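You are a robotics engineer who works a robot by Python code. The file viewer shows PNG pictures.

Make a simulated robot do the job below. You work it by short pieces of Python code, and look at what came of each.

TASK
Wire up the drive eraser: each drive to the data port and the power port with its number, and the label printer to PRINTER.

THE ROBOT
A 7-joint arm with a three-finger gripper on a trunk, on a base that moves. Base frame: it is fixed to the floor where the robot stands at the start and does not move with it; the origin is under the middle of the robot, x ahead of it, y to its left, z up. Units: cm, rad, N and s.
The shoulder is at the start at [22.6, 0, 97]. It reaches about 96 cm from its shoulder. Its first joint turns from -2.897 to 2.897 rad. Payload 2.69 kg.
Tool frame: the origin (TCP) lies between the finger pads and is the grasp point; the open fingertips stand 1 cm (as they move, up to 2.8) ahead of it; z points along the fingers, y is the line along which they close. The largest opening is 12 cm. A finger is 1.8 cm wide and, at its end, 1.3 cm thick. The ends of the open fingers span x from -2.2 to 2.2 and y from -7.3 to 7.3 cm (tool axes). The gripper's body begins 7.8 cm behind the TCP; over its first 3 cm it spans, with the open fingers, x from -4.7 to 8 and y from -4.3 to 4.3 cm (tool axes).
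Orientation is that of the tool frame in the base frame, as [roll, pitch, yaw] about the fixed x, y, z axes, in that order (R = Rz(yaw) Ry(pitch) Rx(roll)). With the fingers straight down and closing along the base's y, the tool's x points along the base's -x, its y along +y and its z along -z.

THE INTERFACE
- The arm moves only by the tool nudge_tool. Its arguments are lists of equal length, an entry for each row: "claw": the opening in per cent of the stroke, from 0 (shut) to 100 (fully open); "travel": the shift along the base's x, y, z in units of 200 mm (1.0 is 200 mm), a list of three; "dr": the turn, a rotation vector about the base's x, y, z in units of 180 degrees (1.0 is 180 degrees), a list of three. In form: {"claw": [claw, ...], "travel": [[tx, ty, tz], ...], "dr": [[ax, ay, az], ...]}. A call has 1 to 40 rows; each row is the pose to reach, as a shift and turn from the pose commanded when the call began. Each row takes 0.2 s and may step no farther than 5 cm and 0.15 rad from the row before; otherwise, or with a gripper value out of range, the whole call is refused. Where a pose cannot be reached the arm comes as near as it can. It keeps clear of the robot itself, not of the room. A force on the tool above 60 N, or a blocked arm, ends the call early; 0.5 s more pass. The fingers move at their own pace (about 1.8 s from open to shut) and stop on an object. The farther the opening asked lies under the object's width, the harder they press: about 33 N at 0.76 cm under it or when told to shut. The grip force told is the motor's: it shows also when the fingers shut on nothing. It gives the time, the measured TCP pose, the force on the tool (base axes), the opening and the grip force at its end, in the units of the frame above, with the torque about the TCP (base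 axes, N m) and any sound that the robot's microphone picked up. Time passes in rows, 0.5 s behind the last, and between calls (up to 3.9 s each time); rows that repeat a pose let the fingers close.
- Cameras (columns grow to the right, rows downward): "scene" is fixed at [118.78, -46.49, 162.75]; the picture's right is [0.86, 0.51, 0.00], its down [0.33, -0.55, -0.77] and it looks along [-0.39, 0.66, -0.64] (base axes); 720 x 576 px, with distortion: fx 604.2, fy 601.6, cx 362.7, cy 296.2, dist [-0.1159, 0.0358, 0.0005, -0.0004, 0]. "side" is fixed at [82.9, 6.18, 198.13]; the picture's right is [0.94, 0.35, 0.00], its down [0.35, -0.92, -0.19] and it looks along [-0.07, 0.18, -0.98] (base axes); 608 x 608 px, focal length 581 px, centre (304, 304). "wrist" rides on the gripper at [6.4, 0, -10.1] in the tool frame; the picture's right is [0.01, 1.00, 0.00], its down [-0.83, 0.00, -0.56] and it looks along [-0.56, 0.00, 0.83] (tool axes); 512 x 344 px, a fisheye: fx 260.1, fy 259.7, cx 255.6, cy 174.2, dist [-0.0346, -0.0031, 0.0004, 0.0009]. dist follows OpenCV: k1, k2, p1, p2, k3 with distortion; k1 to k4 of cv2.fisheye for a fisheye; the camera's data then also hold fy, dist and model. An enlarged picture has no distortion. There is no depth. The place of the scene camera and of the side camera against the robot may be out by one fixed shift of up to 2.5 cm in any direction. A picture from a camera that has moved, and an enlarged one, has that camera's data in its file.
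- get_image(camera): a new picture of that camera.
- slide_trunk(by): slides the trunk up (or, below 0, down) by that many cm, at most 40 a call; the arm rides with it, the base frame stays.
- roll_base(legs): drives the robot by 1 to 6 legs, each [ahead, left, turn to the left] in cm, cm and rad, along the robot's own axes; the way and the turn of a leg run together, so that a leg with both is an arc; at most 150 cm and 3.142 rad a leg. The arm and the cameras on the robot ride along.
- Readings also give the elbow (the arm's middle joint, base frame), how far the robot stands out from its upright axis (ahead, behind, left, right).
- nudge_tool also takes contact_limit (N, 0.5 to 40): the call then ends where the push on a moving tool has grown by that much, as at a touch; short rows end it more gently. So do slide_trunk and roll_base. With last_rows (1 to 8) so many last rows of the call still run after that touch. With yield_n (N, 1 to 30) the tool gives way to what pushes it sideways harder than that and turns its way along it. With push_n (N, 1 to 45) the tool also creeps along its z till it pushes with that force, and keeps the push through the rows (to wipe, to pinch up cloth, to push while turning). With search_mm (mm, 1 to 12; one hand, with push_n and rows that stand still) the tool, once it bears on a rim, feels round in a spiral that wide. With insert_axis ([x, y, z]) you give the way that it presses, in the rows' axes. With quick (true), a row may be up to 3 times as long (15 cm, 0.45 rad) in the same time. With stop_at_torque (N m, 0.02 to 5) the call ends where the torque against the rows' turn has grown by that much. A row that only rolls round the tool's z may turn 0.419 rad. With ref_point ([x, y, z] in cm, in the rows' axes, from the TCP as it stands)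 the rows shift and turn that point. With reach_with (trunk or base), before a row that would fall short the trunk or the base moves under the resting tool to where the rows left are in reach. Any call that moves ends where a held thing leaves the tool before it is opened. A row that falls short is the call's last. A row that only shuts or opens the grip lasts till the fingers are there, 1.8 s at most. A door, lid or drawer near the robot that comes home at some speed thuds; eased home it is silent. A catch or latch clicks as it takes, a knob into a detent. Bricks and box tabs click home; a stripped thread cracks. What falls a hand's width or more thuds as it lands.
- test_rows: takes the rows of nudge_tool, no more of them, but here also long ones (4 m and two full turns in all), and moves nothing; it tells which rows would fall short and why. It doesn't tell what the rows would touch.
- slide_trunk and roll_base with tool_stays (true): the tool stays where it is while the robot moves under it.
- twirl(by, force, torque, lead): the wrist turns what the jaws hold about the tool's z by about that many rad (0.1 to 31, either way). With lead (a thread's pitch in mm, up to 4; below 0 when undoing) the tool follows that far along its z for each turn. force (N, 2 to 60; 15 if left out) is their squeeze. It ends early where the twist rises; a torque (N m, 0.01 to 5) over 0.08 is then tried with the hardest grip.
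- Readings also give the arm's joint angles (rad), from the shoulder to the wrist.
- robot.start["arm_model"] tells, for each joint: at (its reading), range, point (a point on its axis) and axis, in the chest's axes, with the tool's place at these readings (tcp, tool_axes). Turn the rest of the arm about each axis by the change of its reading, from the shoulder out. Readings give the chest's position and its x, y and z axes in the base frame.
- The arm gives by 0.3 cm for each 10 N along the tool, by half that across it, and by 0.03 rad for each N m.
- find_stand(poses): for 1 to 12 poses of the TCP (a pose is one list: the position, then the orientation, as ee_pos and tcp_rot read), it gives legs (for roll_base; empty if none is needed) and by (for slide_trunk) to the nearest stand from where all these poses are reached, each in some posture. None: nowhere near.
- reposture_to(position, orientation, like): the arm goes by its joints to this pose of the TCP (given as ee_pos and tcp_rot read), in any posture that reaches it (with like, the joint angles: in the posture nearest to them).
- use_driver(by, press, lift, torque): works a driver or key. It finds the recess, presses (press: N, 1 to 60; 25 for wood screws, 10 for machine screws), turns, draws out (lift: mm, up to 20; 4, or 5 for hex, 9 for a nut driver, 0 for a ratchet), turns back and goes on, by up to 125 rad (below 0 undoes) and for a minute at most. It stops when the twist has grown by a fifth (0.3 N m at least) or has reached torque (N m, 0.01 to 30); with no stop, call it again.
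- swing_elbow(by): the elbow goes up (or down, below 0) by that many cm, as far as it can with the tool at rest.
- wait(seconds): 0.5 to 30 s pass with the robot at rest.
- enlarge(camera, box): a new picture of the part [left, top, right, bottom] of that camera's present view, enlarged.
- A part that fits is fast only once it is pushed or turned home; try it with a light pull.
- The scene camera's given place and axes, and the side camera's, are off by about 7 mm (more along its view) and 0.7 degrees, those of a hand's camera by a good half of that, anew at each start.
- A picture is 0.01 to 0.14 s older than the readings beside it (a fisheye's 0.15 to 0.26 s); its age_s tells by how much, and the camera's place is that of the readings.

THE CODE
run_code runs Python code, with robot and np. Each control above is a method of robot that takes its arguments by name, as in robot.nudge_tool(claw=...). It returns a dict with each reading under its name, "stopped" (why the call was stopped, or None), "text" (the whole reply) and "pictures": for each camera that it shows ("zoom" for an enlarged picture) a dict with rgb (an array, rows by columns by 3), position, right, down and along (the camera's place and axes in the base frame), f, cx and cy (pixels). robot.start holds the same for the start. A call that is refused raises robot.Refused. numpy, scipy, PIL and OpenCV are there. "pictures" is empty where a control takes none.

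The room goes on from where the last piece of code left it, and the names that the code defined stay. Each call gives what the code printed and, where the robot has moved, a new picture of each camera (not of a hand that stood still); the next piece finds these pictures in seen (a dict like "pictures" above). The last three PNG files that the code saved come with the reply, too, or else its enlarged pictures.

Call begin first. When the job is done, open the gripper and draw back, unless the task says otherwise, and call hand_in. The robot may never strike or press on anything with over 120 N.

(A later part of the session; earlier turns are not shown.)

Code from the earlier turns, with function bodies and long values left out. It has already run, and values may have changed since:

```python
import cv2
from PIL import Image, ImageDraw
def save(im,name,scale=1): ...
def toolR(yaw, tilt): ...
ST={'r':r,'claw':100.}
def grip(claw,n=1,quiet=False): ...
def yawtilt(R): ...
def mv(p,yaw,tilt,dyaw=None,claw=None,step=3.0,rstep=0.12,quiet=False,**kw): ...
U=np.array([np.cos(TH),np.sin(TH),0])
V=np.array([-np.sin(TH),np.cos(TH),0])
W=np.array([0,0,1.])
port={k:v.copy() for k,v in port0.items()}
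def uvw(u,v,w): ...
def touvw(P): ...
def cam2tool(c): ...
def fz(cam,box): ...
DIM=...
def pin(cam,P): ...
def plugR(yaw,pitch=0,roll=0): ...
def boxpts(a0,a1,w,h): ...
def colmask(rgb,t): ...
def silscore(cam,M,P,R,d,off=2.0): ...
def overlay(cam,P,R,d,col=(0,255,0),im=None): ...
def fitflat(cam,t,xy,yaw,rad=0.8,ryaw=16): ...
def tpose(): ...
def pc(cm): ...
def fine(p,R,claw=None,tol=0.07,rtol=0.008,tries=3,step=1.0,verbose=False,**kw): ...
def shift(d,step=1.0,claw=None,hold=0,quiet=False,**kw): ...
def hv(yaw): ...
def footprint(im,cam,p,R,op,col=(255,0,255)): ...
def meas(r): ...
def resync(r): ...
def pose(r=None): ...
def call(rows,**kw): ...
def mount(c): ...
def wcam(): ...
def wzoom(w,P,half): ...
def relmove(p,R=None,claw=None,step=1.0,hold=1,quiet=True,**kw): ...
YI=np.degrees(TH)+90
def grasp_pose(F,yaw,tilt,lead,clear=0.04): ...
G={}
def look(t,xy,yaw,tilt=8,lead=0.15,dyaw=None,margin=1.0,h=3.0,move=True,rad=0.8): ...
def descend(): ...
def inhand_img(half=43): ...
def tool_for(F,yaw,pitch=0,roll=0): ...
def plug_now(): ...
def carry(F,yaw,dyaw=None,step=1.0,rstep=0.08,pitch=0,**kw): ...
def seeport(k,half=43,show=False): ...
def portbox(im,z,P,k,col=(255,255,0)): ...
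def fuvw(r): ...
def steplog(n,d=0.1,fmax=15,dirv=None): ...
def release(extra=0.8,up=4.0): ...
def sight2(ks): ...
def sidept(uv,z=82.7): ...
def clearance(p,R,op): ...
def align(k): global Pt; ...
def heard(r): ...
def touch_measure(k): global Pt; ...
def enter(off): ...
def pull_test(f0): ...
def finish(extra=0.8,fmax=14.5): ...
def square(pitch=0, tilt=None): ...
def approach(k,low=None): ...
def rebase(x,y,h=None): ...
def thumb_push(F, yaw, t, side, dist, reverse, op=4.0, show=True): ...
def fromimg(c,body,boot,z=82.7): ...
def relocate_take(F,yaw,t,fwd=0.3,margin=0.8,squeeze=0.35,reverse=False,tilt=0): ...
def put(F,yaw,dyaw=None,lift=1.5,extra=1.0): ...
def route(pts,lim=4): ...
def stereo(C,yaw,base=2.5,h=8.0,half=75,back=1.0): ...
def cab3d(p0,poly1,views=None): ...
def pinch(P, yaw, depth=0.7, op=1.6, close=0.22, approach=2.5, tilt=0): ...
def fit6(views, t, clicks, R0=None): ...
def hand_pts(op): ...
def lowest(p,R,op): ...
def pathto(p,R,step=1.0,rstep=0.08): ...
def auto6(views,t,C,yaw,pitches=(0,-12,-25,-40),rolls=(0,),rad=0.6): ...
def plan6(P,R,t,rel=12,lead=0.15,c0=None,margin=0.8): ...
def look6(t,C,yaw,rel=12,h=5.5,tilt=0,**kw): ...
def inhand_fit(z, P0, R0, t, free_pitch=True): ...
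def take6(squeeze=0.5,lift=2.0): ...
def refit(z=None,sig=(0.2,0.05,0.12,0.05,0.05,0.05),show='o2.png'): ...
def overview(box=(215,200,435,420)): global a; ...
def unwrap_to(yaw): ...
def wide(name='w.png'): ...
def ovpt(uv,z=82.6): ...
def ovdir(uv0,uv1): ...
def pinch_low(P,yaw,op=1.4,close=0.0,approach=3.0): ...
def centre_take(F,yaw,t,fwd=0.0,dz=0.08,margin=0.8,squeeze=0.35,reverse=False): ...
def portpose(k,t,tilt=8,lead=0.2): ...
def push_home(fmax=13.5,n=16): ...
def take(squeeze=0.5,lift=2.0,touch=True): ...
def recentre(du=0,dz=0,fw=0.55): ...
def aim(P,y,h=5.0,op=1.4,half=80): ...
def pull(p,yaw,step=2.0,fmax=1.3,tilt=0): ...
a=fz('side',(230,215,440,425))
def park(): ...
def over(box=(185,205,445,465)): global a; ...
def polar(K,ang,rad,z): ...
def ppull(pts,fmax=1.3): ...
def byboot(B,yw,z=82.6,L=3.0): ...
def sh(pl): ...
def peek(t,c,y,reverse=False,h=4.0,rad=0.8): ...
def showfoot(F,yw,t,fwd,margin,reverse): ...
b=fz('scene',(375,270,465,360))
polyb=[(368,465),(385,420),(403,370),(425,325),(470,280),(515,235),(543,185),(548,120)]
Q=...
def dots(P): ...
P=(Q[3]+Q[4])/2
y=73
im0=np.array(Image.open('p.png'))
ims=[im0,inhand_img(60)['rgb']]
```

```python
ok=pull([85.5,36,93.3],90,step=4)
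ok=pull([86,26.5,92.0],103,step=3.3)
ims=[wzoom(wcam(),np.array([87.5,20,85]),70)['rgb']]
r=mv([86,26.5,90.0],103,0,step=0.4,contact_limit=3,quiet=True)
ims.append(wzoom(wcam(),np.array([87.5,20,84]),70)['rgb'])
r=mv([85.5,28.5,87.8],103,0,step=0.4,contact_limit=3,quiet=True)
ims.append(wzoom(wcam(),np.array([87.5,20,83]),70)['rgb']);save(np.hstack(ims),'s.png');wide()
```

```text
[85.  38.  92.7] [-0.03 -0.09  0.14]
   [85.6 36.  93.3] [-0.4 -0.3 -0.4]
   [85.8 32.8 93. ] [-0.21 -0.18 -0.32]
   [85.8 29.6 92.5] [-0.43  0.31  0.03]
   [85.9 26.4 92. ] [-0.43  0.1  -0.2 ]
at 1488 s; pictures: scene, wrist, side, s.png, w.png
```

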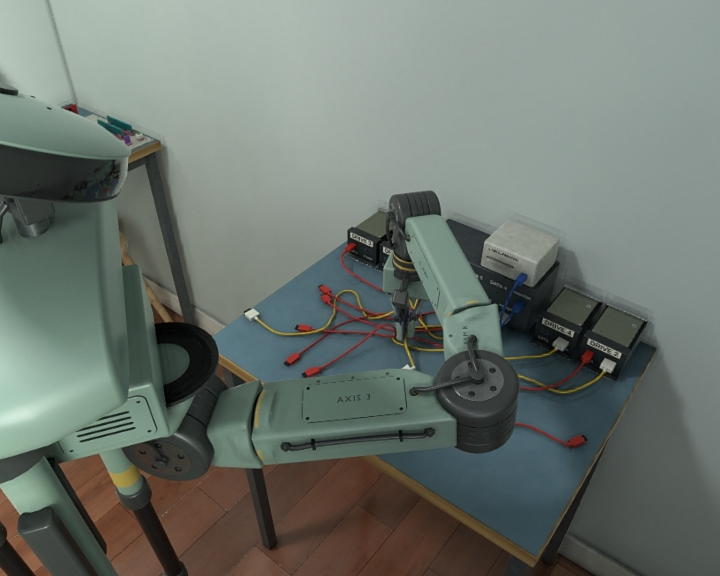

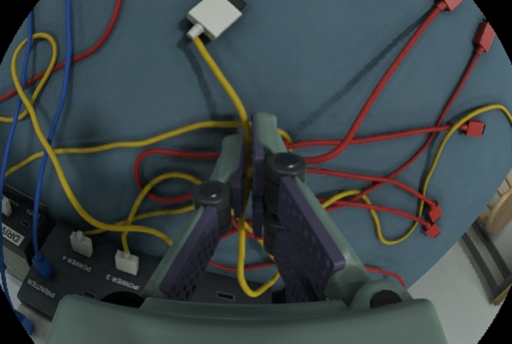

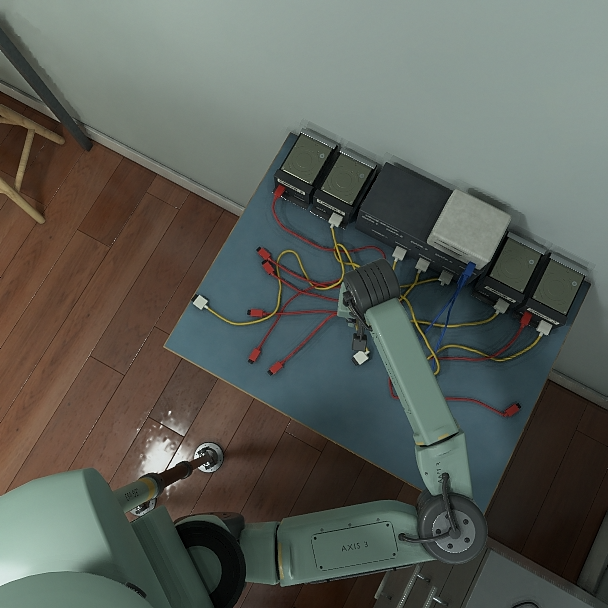

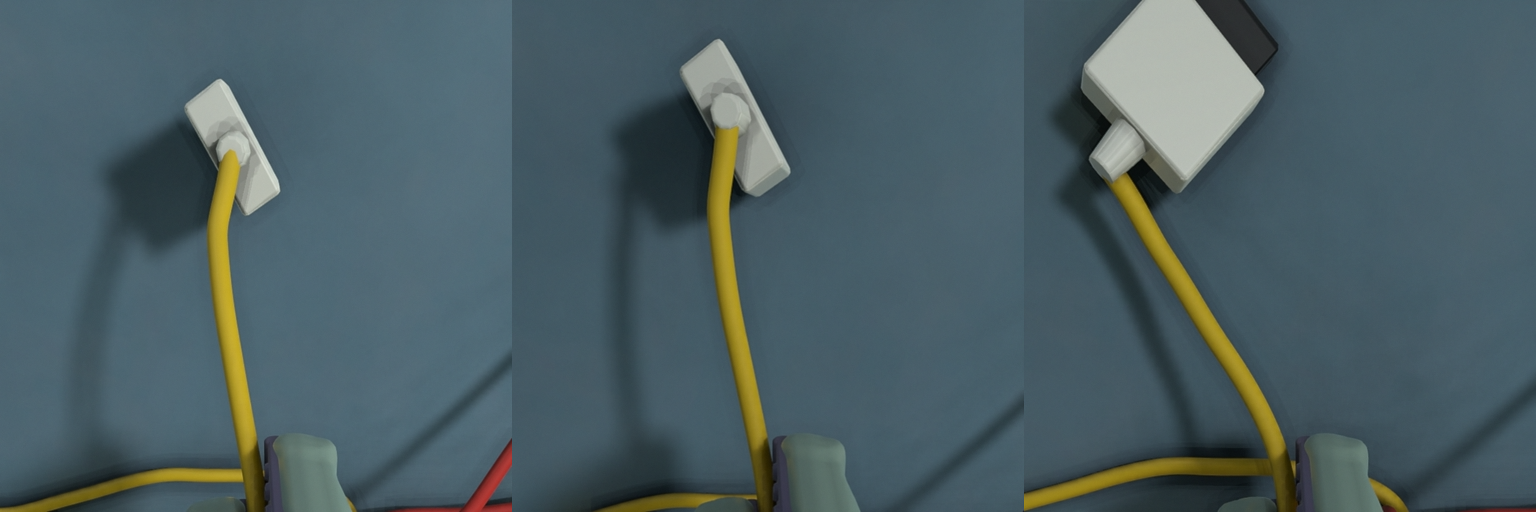

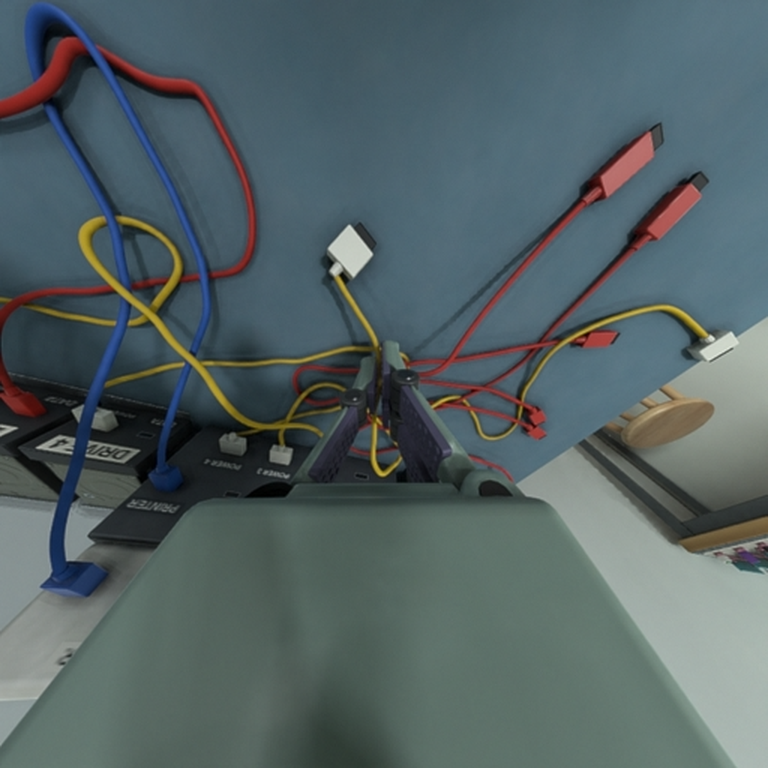

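```python
print(DIM)
print(pose())
r=shift([0,0,-1.0],step=0.3,contact_limit=3)
grip(pc(2.2),4)
shift([0,0,5],step=0.8)
over()
```

```text
{'Y': {'L': 2.22, 'w': 2.2, 'h': 0.8, 'nl': 0.72, 'nw': 1.6, 'nh': 0.5, 'zc': 82.38}, 'R': {'L': 2.45, 'w': 1.4, 'h': 0.72, 'nl': 0.66, 'nw': 1.05, 'nh': 0.4, 'zc': 82.31}, 'B': {'L': 2.62, 'w': 1.33, 'h': 1.0, 'nl': 0.88, 'nw': 0.85, 'nh': 0.78, 'zc': 82.42}, 'Rt': {'L': 2.45, 'w': 1.4, 'h': 0.72, 'nl': 0.66, 'nw': 1.05, 'nh': 0.4, 'zc': 82.31}}
(array([85.451, 28.454, 87.771]), array([[ 0.227, -0.974, -0.004],
       [-0.974, -0.227, -0.006],
       [ 0.005,  0.005, -1.   ]]))
t 1489.1 p [85.57 28.4  86.88] yaw 103.0 tilt -0.3 F [-0.4, 0.3, -0.3] M [0.03, 0.05, -0.01] w 0.19 33.5 q [ 0.46  1.67 -1.46  1.92 -1.44  1.64 -2.6 ] 
t 1490.6 p [85.57 28.4  86.89] yaw 103.0 tilt -0.3 F [0.0, 0.05, -0.06] M [0.02, -0.04, 0.06] w 2.2 0.1 q [ 0.46  1.67 -1.46  1.92 -1.44  1.64 -2.6 ] 
t 1492.5 p [85.47 28.44 91.8 ] yaw 103.0 tilt -0.3 F [-0.1, -0.4, 0.3] M [0.02, 0.0, 0.01] w 2.2 0.0 q [ 0.45  1.73 -1.38  1.88 -1.35  1.7  -2.61]
at 1497 s; pictures: scene, wrist, side, ov.png
```

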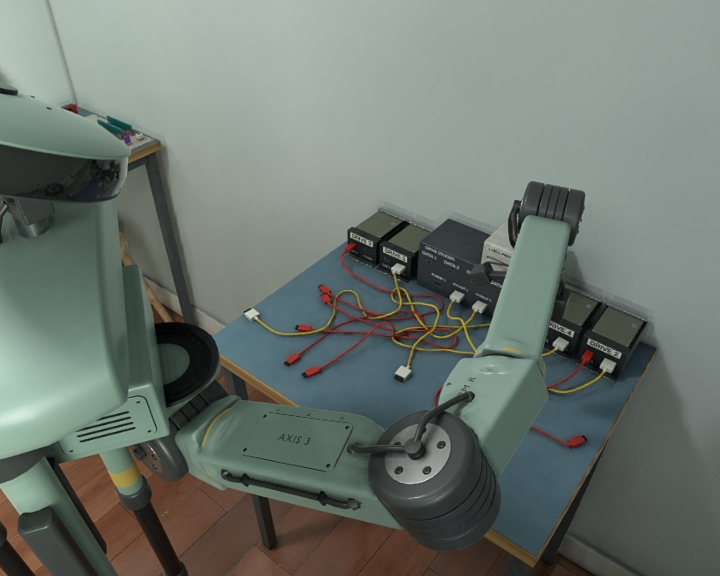

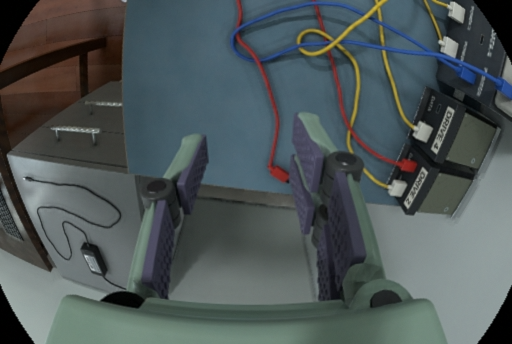

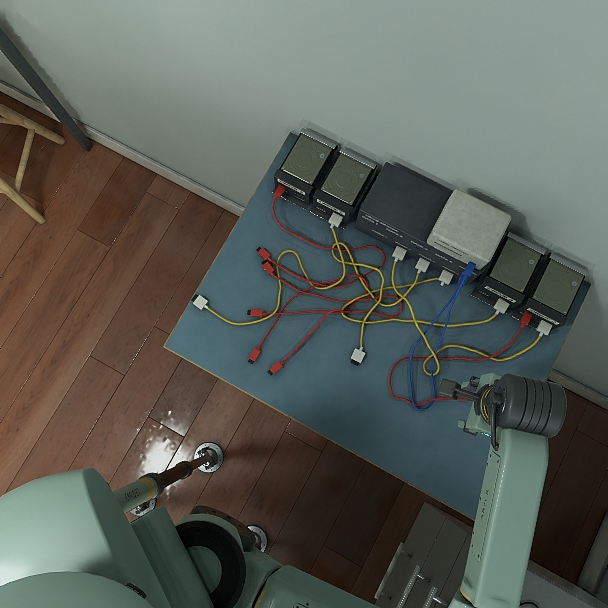

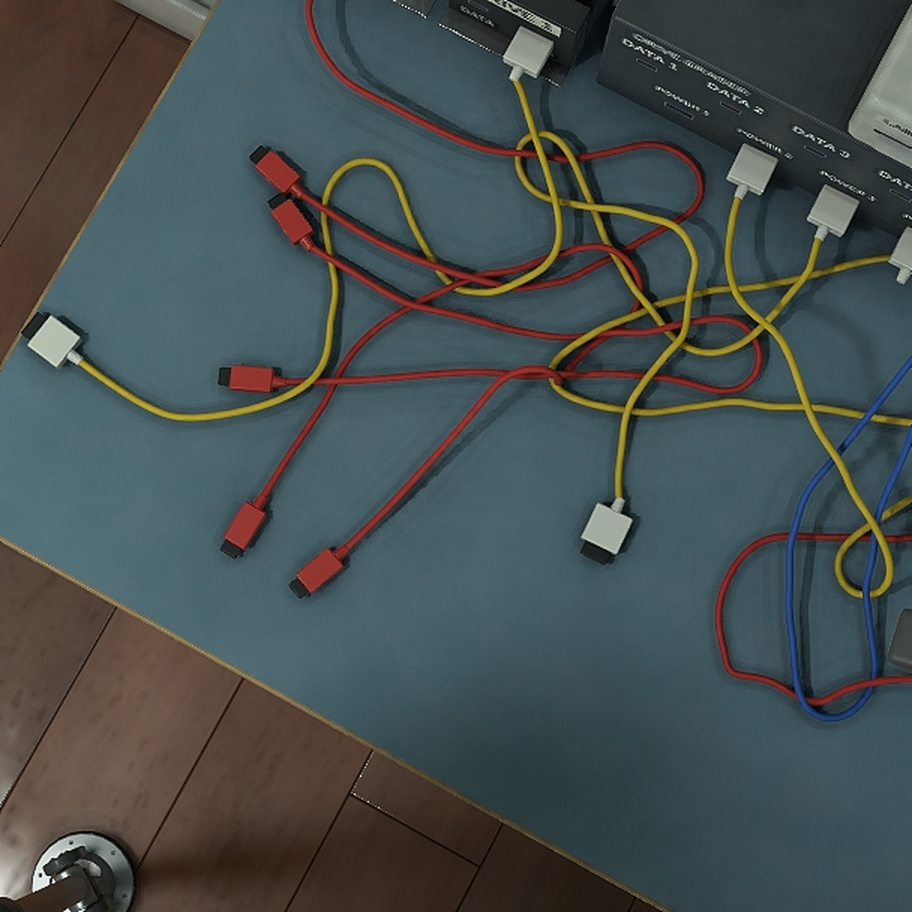

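```python
c,y=fromimg(a,(607/1.5,526/1.5),(620/1.5,497/1.5));print(c,y)
mv([c[0],c[1],97],y,0,dyaw=unwrap_to(y),claw=pc(5),quiet=True)
look('Y',c,y,tilt=6,lead=0.15,margin=1.0)
```

```text
[88.41  21.663 82.7  ] -94.57311781801998
plug [88.248 20.555 82.38 ] yaw -95.6 score 0.74 q [ 0.6   1.84 -1.53  1.99 -1.25  1.56  0.77]
at 1502 s; pictures: scene, wrist, side, o.png
```

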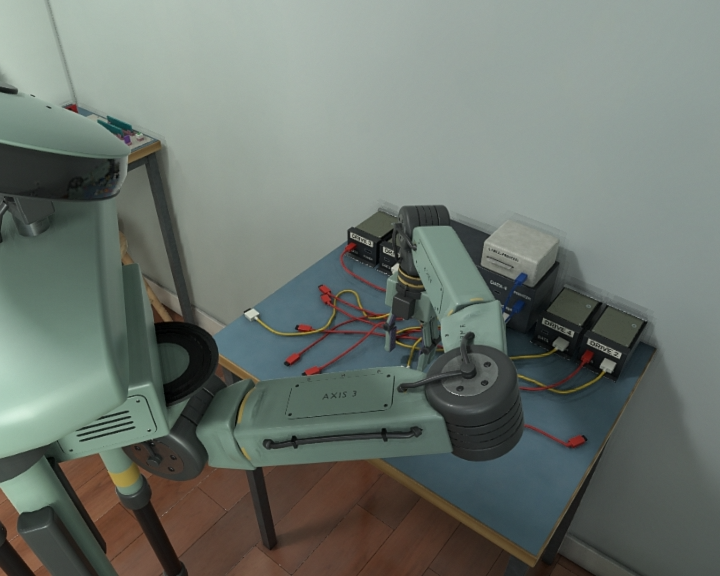

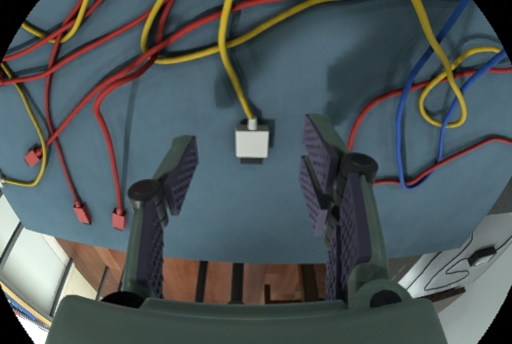

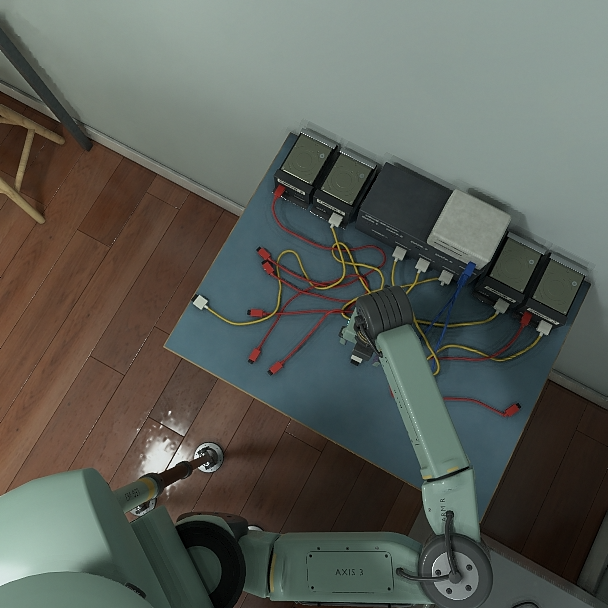

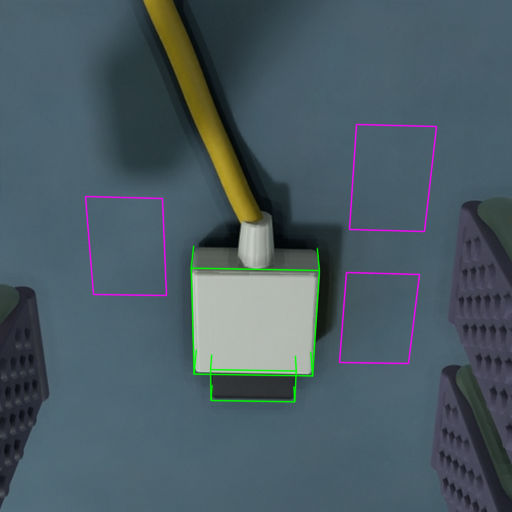

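```python
ok=take(touch=True,lift=2.0);print(ok);square(0)
```

```text
second look [-0.    0.02  0.  ] 0.2 0.75
t 1506.0 p [88.65 23.09 85.26] yaw -95.3 tilt 6.2 F [0.9, -0.6, 0.2] M [0.0, 0.0, 0.0] w 3.16 0.0 q [ 0.59  1.81 -1.59  2.   -1.28  1.53  0.78] 
touch-down 3 dz -0.07 [-0.1, 0.8, 2.0]
t 1511.6 p [88.62 23.25 85.05] yaw -95.4 tilt 6.0 F [-0.1, -0.05, 0.61] M [-0.04, 0.0, -0.02] w 2.2 19.1 q [ 0.59  1.8  -1.59  2.   -1.29  1.53  0.78] 
in hand [-2.228 -0.067  2.886] yaw off 1.4 score 0.52
t 1513.0 p [88.59 23.33 87.02] yaw -95.4 tilt 5.9 F [0.5, 0.5, 0.3] M [-0.01, -0.05, 0.01] w 2.2 19.2 q [ 0.59  1.83 -1.56  1.99 -1.26  1.55  0.78] 
True
at 1513 s; pictures: scene, wrist, side, o.png
```

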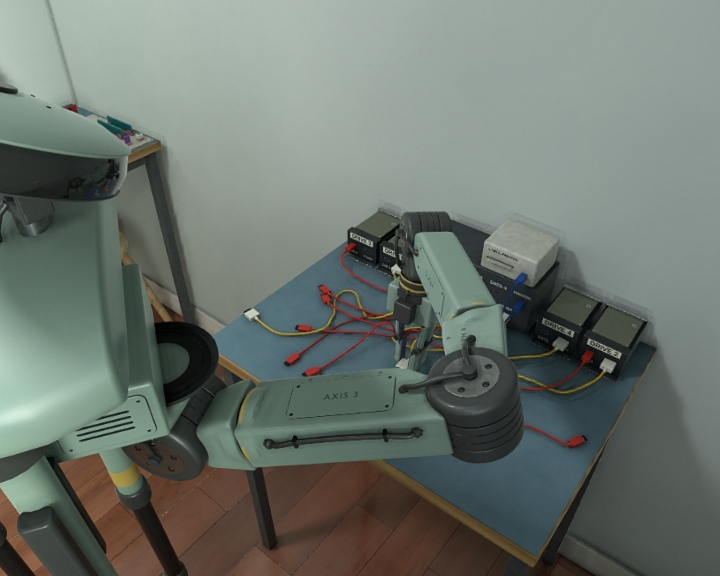

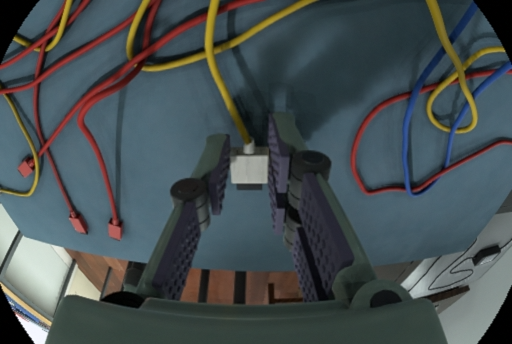

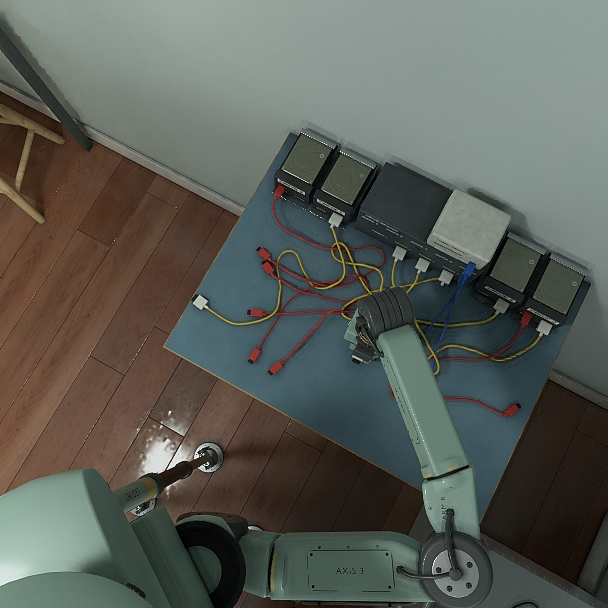

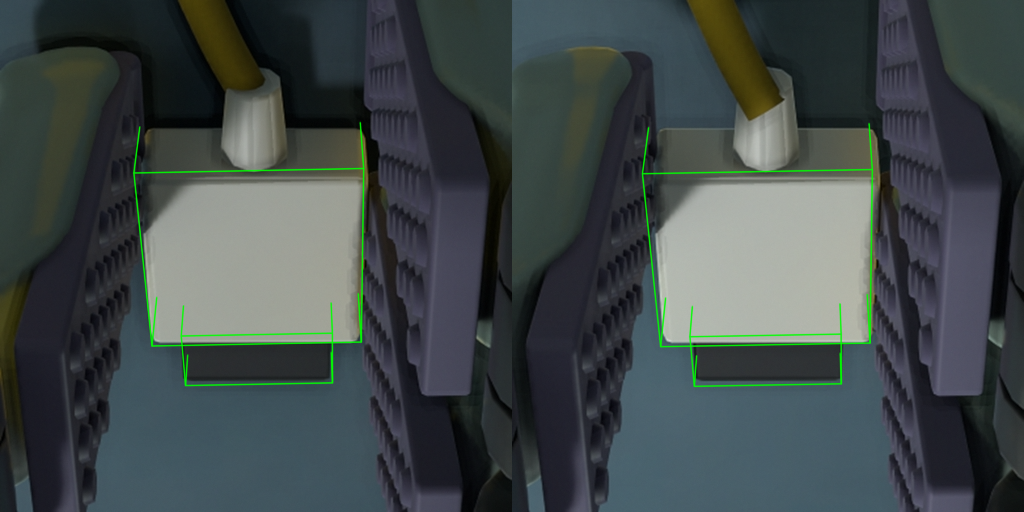

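```python
refit(show=None)
ok=route([([90,22,88],-70),([92,27,90],-10),([90,33,91],50),([86,37,91],105)],lim=3);print(ok)
```

```text
refit [-2.27  -0.059  2.976] moved [-0.042  0.008  0.09 ] ypr [-0.128 -1.154 -0.209] score 0.64
t 1515.0 p [88.97 24.38 90.68] yaw -70.0 tilt 7.3 F [-0.2, 0.0, 0.1] M [0.03, -0.01, -0.01] w 2.2 18.8 q [ 0.55  1.85 -1.49  1.92 -1.24  1.67  0.34] 
t 1518.2 p [89.34 27.54 92.78] yaw -9.7 tilt 7.3 F [0.4, -0.8, 0.1] M [0.05, 0.02, 0.02] w 2.2 19.0 q [ 0.49  1.8  -1.42  1.89 -1.39  1.74 -0.69] 
t 1521.4 p [88.38 30.88 93.54] yaw 50.4 tilt 7.2 F [-0.2, 1.1, 0.6] M [0.01, -0.01, -0.01] w 2.2 18.7 q [ 0.46  1.73 -1.35  1.85 -1.48  1.72 -1.74] 
t 1524.2 p [86.64 34.52 93.5 ] yaw 105.0 tilt 7.0 F [0.3, -0.3, -0.7] M [0.0, -0.02, 0.02] w 2.2 19.0 q [ 0.39  1.67 -1.32  1.74 -1.47  1.69 -2.74] 
True
at 1524 s; pictures: scene, wrist, side, 2009_zoom.png
```

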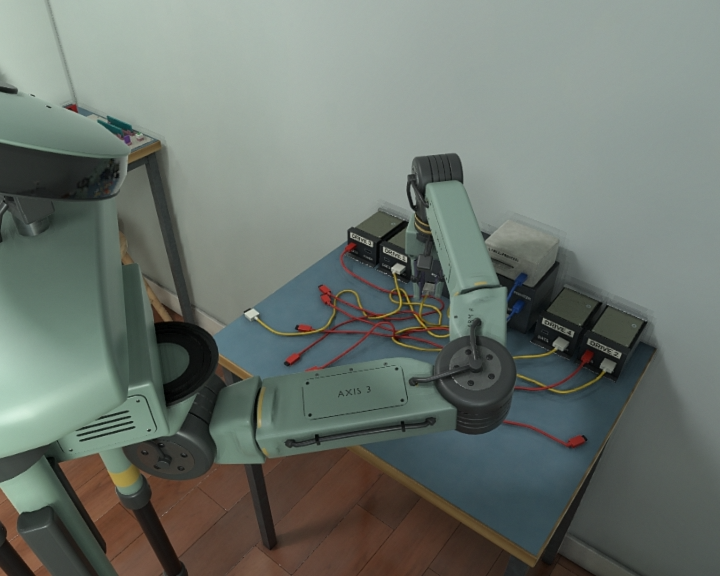

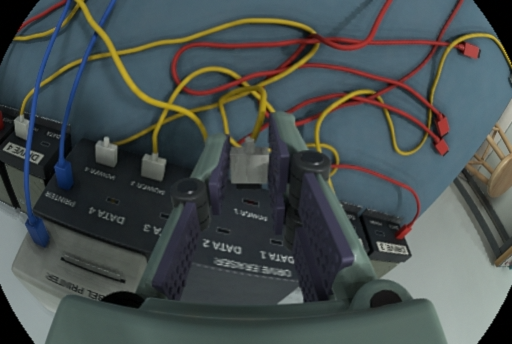

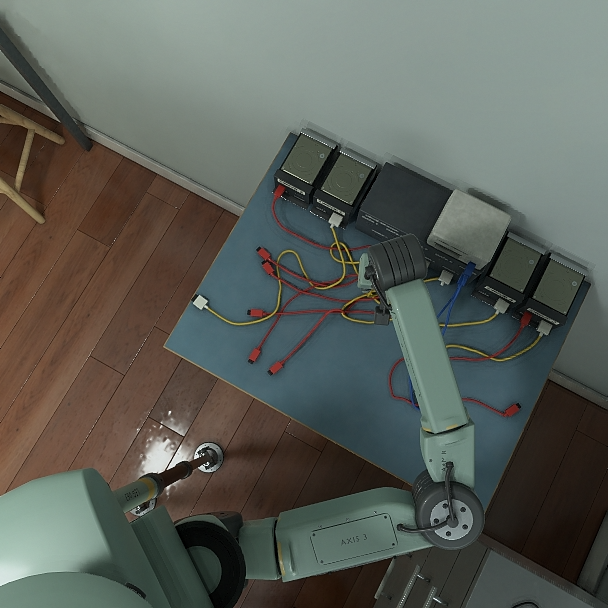

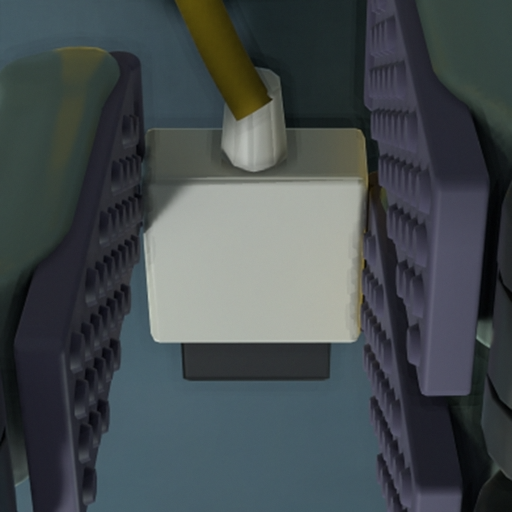

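```python
square(0)
ok=ppull([([81,40,90],108),([76,41,89.5],112),([71,41.5,88.5],110)]);print(ok)
w=wcam();save(wzoom(w,np.array([77,37,83]),150)['rgb'],'o.png')
```

```text
[81.1 40.  90.2] [ 0.05 -0.07  0.13]
   [76.  41.  89.5] [ 0.28  0.03 -0.2 ]
   [71.  41.6 88.4] [-0.19  0.04 -0.3 ]
True
at 1535 s; pictures: scene, wrist, side, o.png
```

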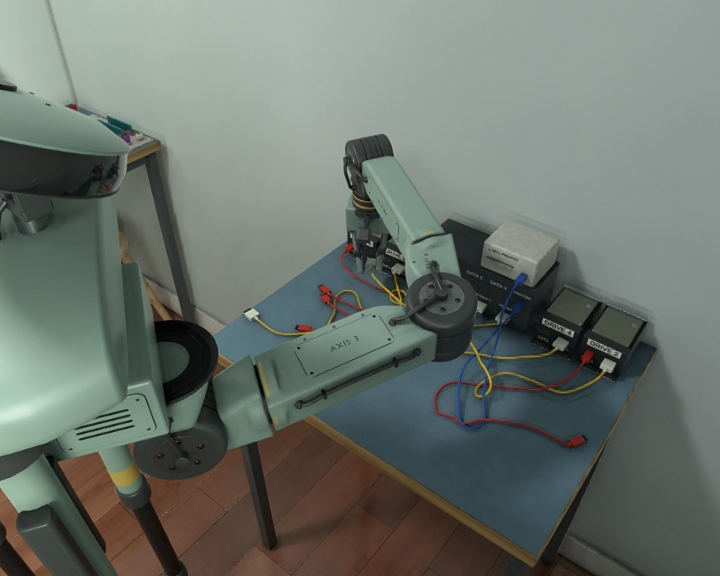

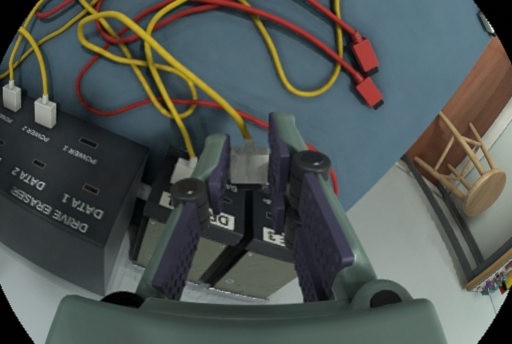

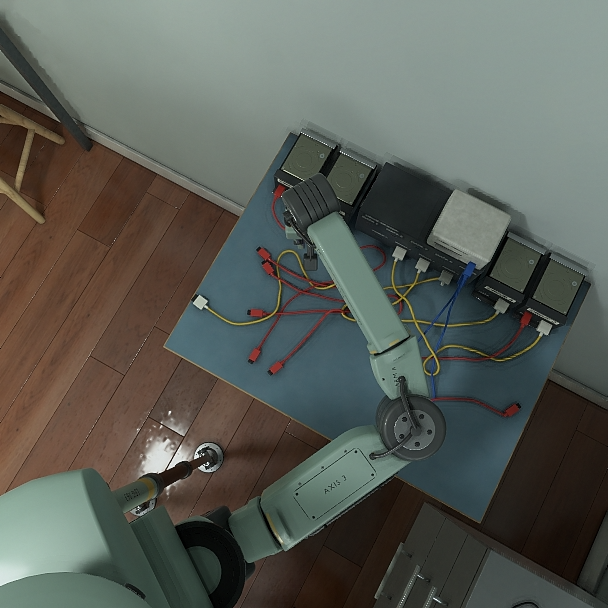

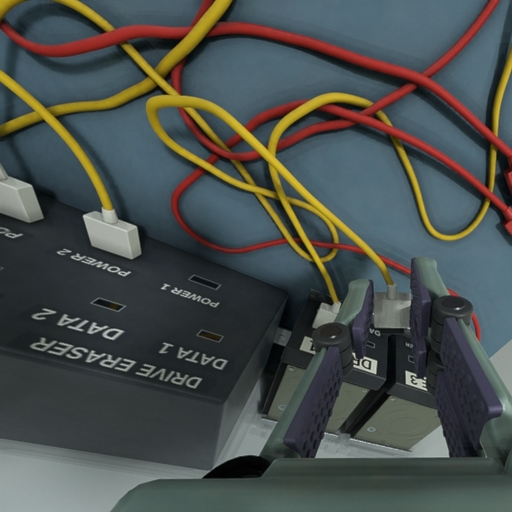

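```python
k='d3P'
ok=ppull([(port[k]-V*4.0+W*2.5,92),(port[k]-V*2.8+W*1.2,YI)]);print(ok)
if ok:
    carry(port[k]-V*2.8,YI,step=0.4,contact_limit=3)
    print(approach(k))
```

```text
[65.7 44.1 87.2] [ 0.04 -0.02 -0.25]
   [65.9 45.2 86. ] [-0.01  0.06 -0.37]
True
t 1542.4 p [65.52 42.58 87.52] yaw 81.9 tilt 5.8 F [0.0, 0.2, -1.0] M [-0.02, -0.04, 0.01] w 2.2 19.2 q [-0.18  1.66 -1.49  1.43 -1.58  1.61 -2.09] 
port d3P seen at [58.823 56.797 84.652] diff [-0.067  0.    -0.14 ] score 0.92 (1.04, 1)
t 1545.7 p [65.66 44.67 87.  ] yaw 81.9 tilt 6.1 F [0.3, -1.6, -0.3] M [-0.07, 0.0, 0.04] w 2.2 19.3 q [-0.21  1.65 -1.5   1.33 -1.59  1.6  -2.15] STOP: stopped in row 7: the force on the tool changed by as much as was asked; the commanded pose now lies on the row's line, as far along as the tool got
touch: tip [58.805 56.706 84.238] port-tip [ 0.01  -0.     0.648] port-stored [-0.074 -0.091  0.094] score 0.85 F [ 0.011 -1.22  -0.01 ]
t 1550.1 p [65.57 44.84 87.48] yaw 81.9 tilt 5.9 F [1.0, 0.4, -0.2] M [-0.02, -0.03, -0.01] w 2.2 18.4 q [-0.22  1.66 -1.5   1.32 -1.58  1.6  -2.15] STOP: stopped in row 6: the force on the tool changed by as much as was asked; the commanded pose now lies on the row's line, as far along as the tool got
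gap [-0.047 -0.604 -0.132] F [ 0.207  1.11  -0.34 ]
True
at 1551 s; pictures: scene, wrist, side, o.png
```

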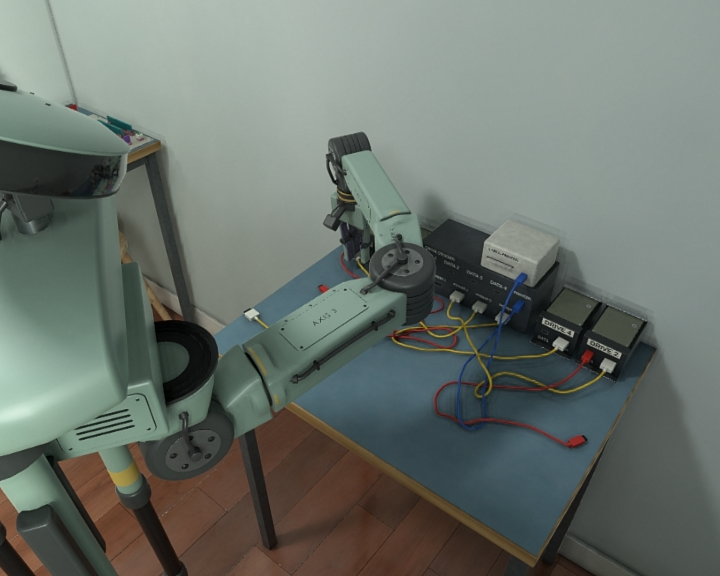

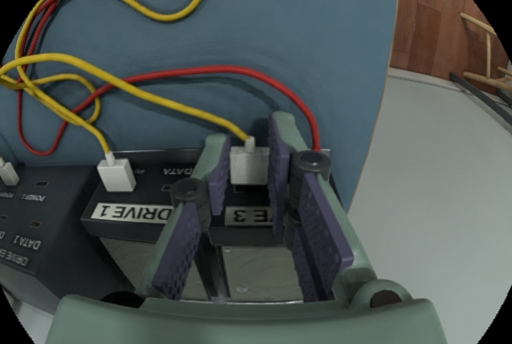

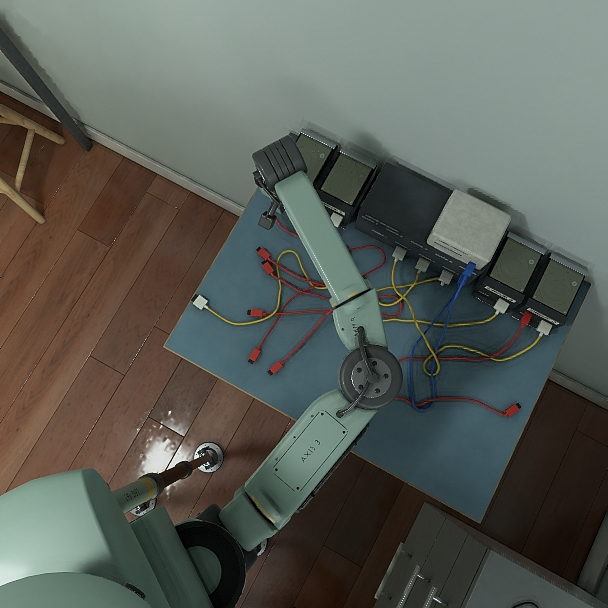

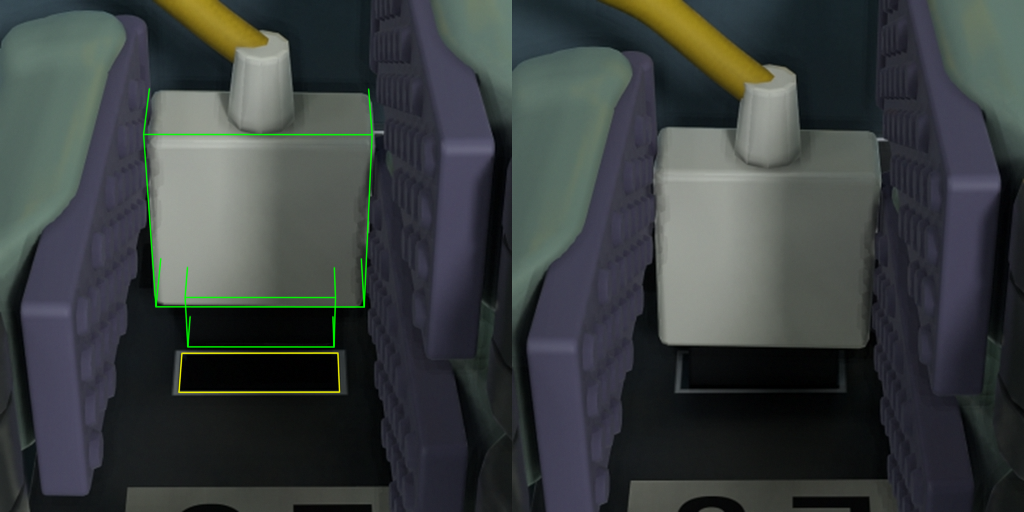

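```python
print(finish(extra=0.55,fmax=14))
```

```text
0 gap [-0.09  -0.573 -0.134] F [ 0.781 -2.526 -1.55 ] 2.2 18.5 []
  1 gap [-0.056 -0.454 -0.031] F [ 1.101 -4.722 -0.35 ] 2.2 18.8 []
  2 gap [-0.05  -0.426 -0.024] F [ 1.39  -7.126 -0.1  ] 2.2 18.3 []
  3 gap [-0.016 -0.294 -0.106] F [ 2.268 -9.476 -0.03 ] 2.2 19.5 []
  4 gap [-0.064 -0.268 -0.134] F [  2.566 -12.443   0.04 ] 2.2 18.8 []
  5 gap [-0.008 -0.088 -0.034] F [ 2.266 -9.607 -0.31 ] 2.2 19.0 []
  6 gap [-0.1    0.162 -0.074] F [ 2.004 -9.685 -1.29 ] 2.2 18.9 ['heard: snap']
  7 gap [-0.093  0.18  -0.066] F [  2.494 -13.867  -0.38 ] 2.2 19.2 []
pull [ 0.474  2.864 -0.89 ] gap [-0.078  0.171 -0.061] []
t 1562.1 p [65.56 44.62 91.8 ] yaw 82.0 tilt 5.8 F [-0.1, 0.0, 0.0] M [0.04, 0.0, -0.01] w 2.72 0.0 q [-0.22  1.72 -1.46  1.3  -1.54  1.66 -2.17] 
True
at 1562 s; pictures: scene, wrist, side, o.png
```

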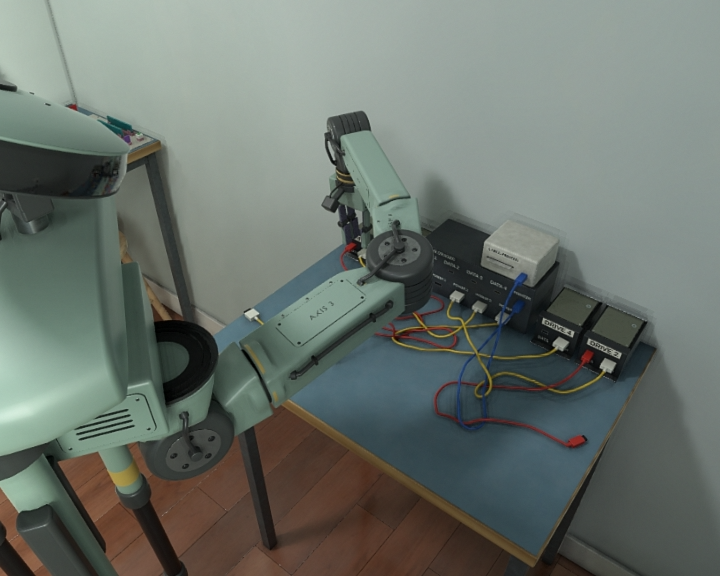

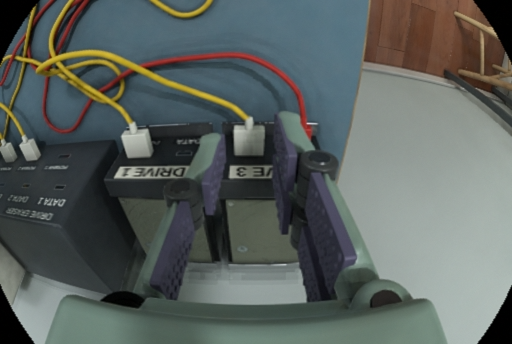

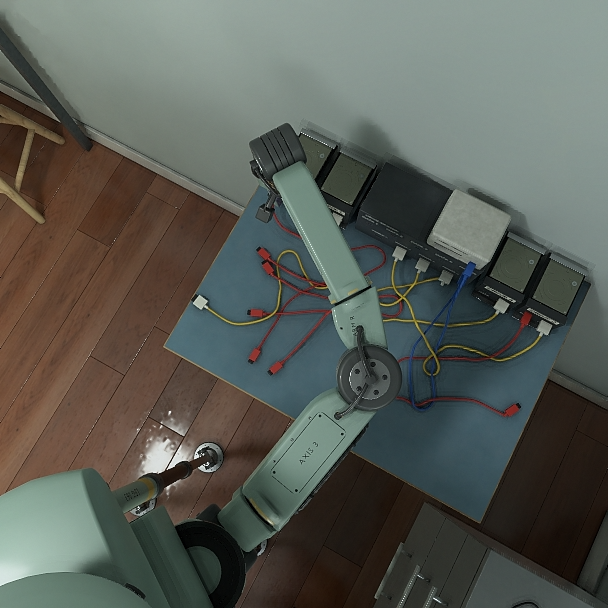

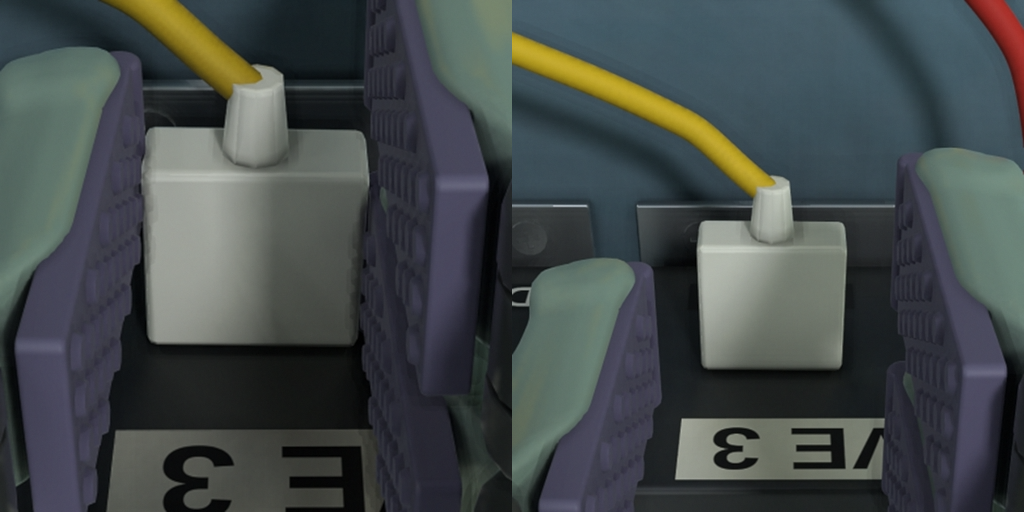

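```python
def topview(u,z=103.0,v=54.6,yaw=YI):
    # camera (6.4 behind the TCP) at table-u u and table-v v
    R=toolR(np.radians(yaw),0);c=uvw(u,v,0);p=c-R[:,0]*6.4;p[2]=z
    p0,_=pose()
    if p0[2]<z-1:mv([p0[0],p0[1],z],np.degrees(yawtilt(pose()[1])[0]),0,quiet=True)
    mv(p,yaw,0,dyaw=unwrap_to(yaw),claw=100,quiet=True);grip(100,8,True)
    return wcam()
print({k:np.round(touvw(port[k]),1) for k in port})
shift(-V*3+W*8,quiet=True)
w=topview(86,z=104.5)
ims=[wzoom(w,port[k]-V*1.2,30)['rgb'] for k in('P2','P3','P4')]
save(np.hstack(ims),'o.png')
```

```text
{'d3D': array([55. , 56.8, 84.8]), 'd3P': array([58.9, 56.8, 84.8]), 'd1D': array([64. , 56.8, 84.8]), 'd1P': array([67.9, 56.8, 84.8]), 'D1': array([74.5, 56.5, 89.2]), 'D2': array([79.6, 56.6, 89.2]), 'D3': array([84.8, 56.6, 89.1]), 'P1': array([77. , 56.5, 84.8]), 'P2': array([82.2, 56.6, 84.8]), 'P3': array([87.4, 56.7, 84.7]), 'D4': array([90. , 56.7, 89.1]), 'P4': array([92.7, 56.7, 84.7]), 'PR': array([95.2, 56.7, 89.1]), 'LP': array([94.6, 56.7, 95.3]), 'd4D': array([101. ,  56.7,  84.9]), 'd4P': array([104.9,  56.7,  84.9]), 'd2D': array([110. ,  56.7,  84.9]), 'd2P': array([113.9,  56.7,  84.8])}
at 1571 s; pictures: scene, wrist, side, o.png
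```

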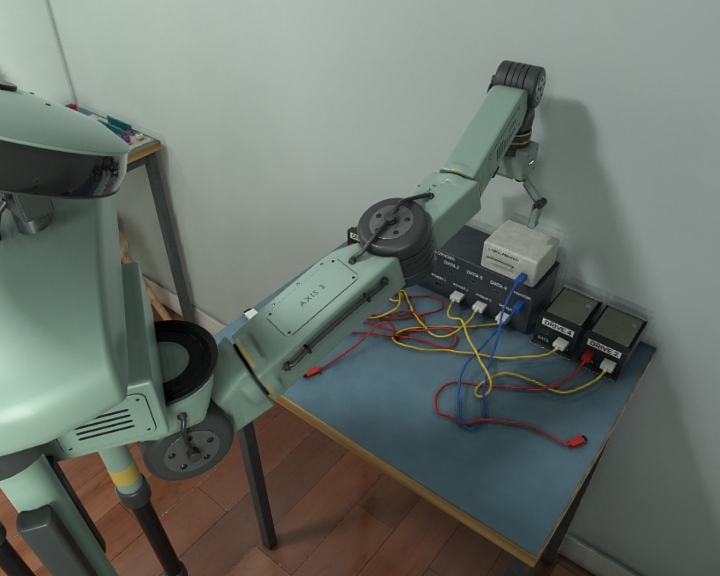

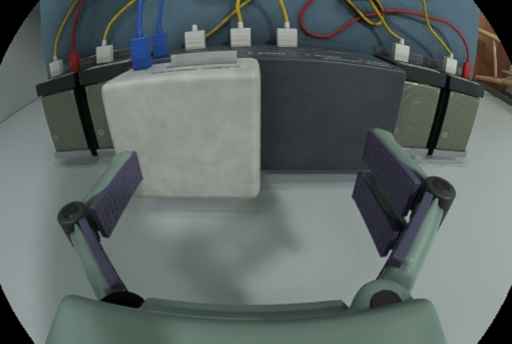

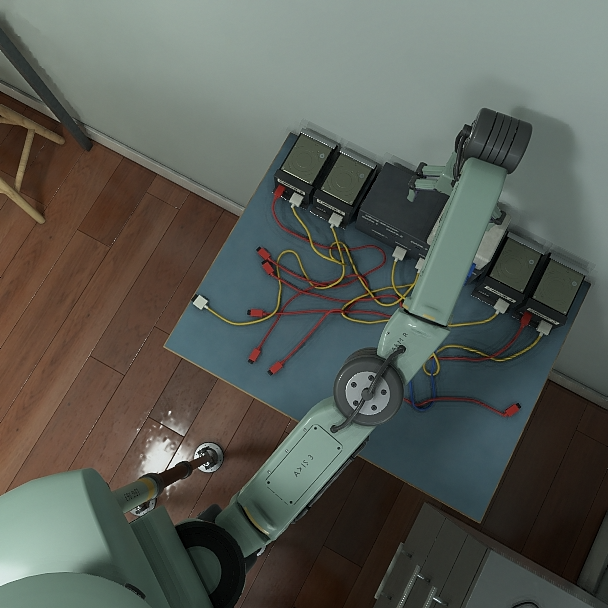

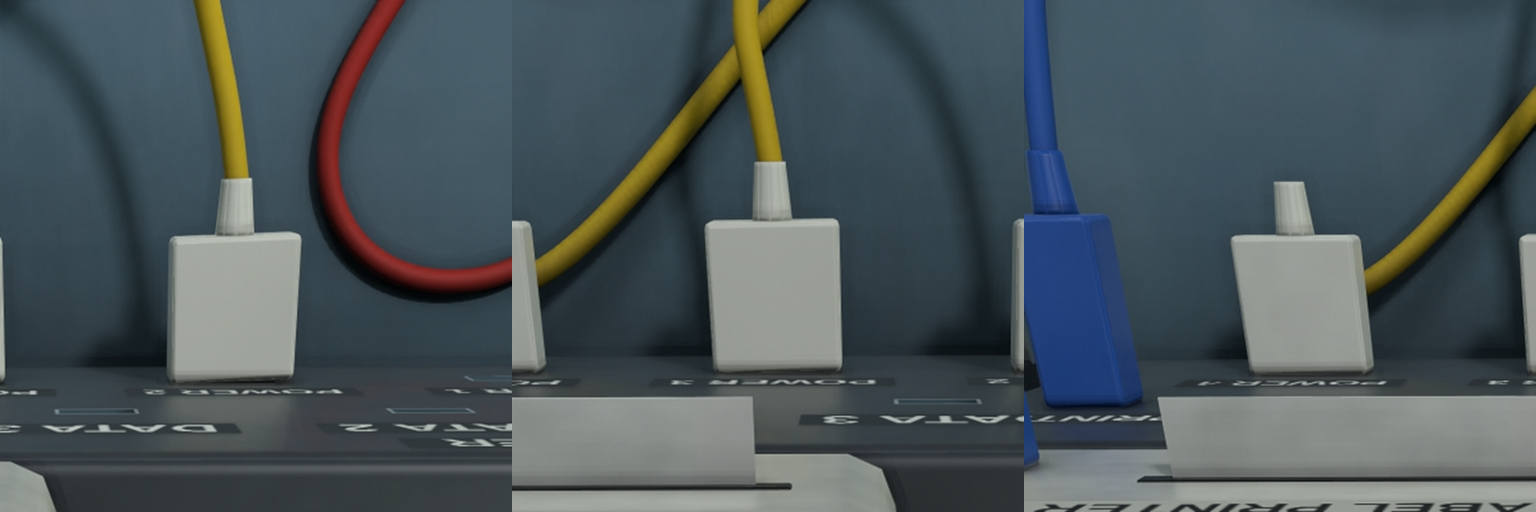

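```python
ims2=[wzoom(w,port[k]-V*1.2,30)['rgb'] for k in('d4P','d2D','d1P')]
shift(-V*12,quiet=True)
mv(port['P4']-V*7-U*5+W*9,70,25,quiet=True);grip(100,3,True)
w=wcam();z=wzoom(w,port['P4']-V*1.5,45);z2=wzoom(w,port['P3']-V*1.5,45);z3=wzoom(w,port['P2']-V*1.5,45)
save(np.vstack([np.hstack([z['rgb'],z2['rgb'],z3['rgb']]),np.hstack(ims2)]),'o.png')
```

```text
at 1575 s; pictures: scene, wrist, side, o.png
```

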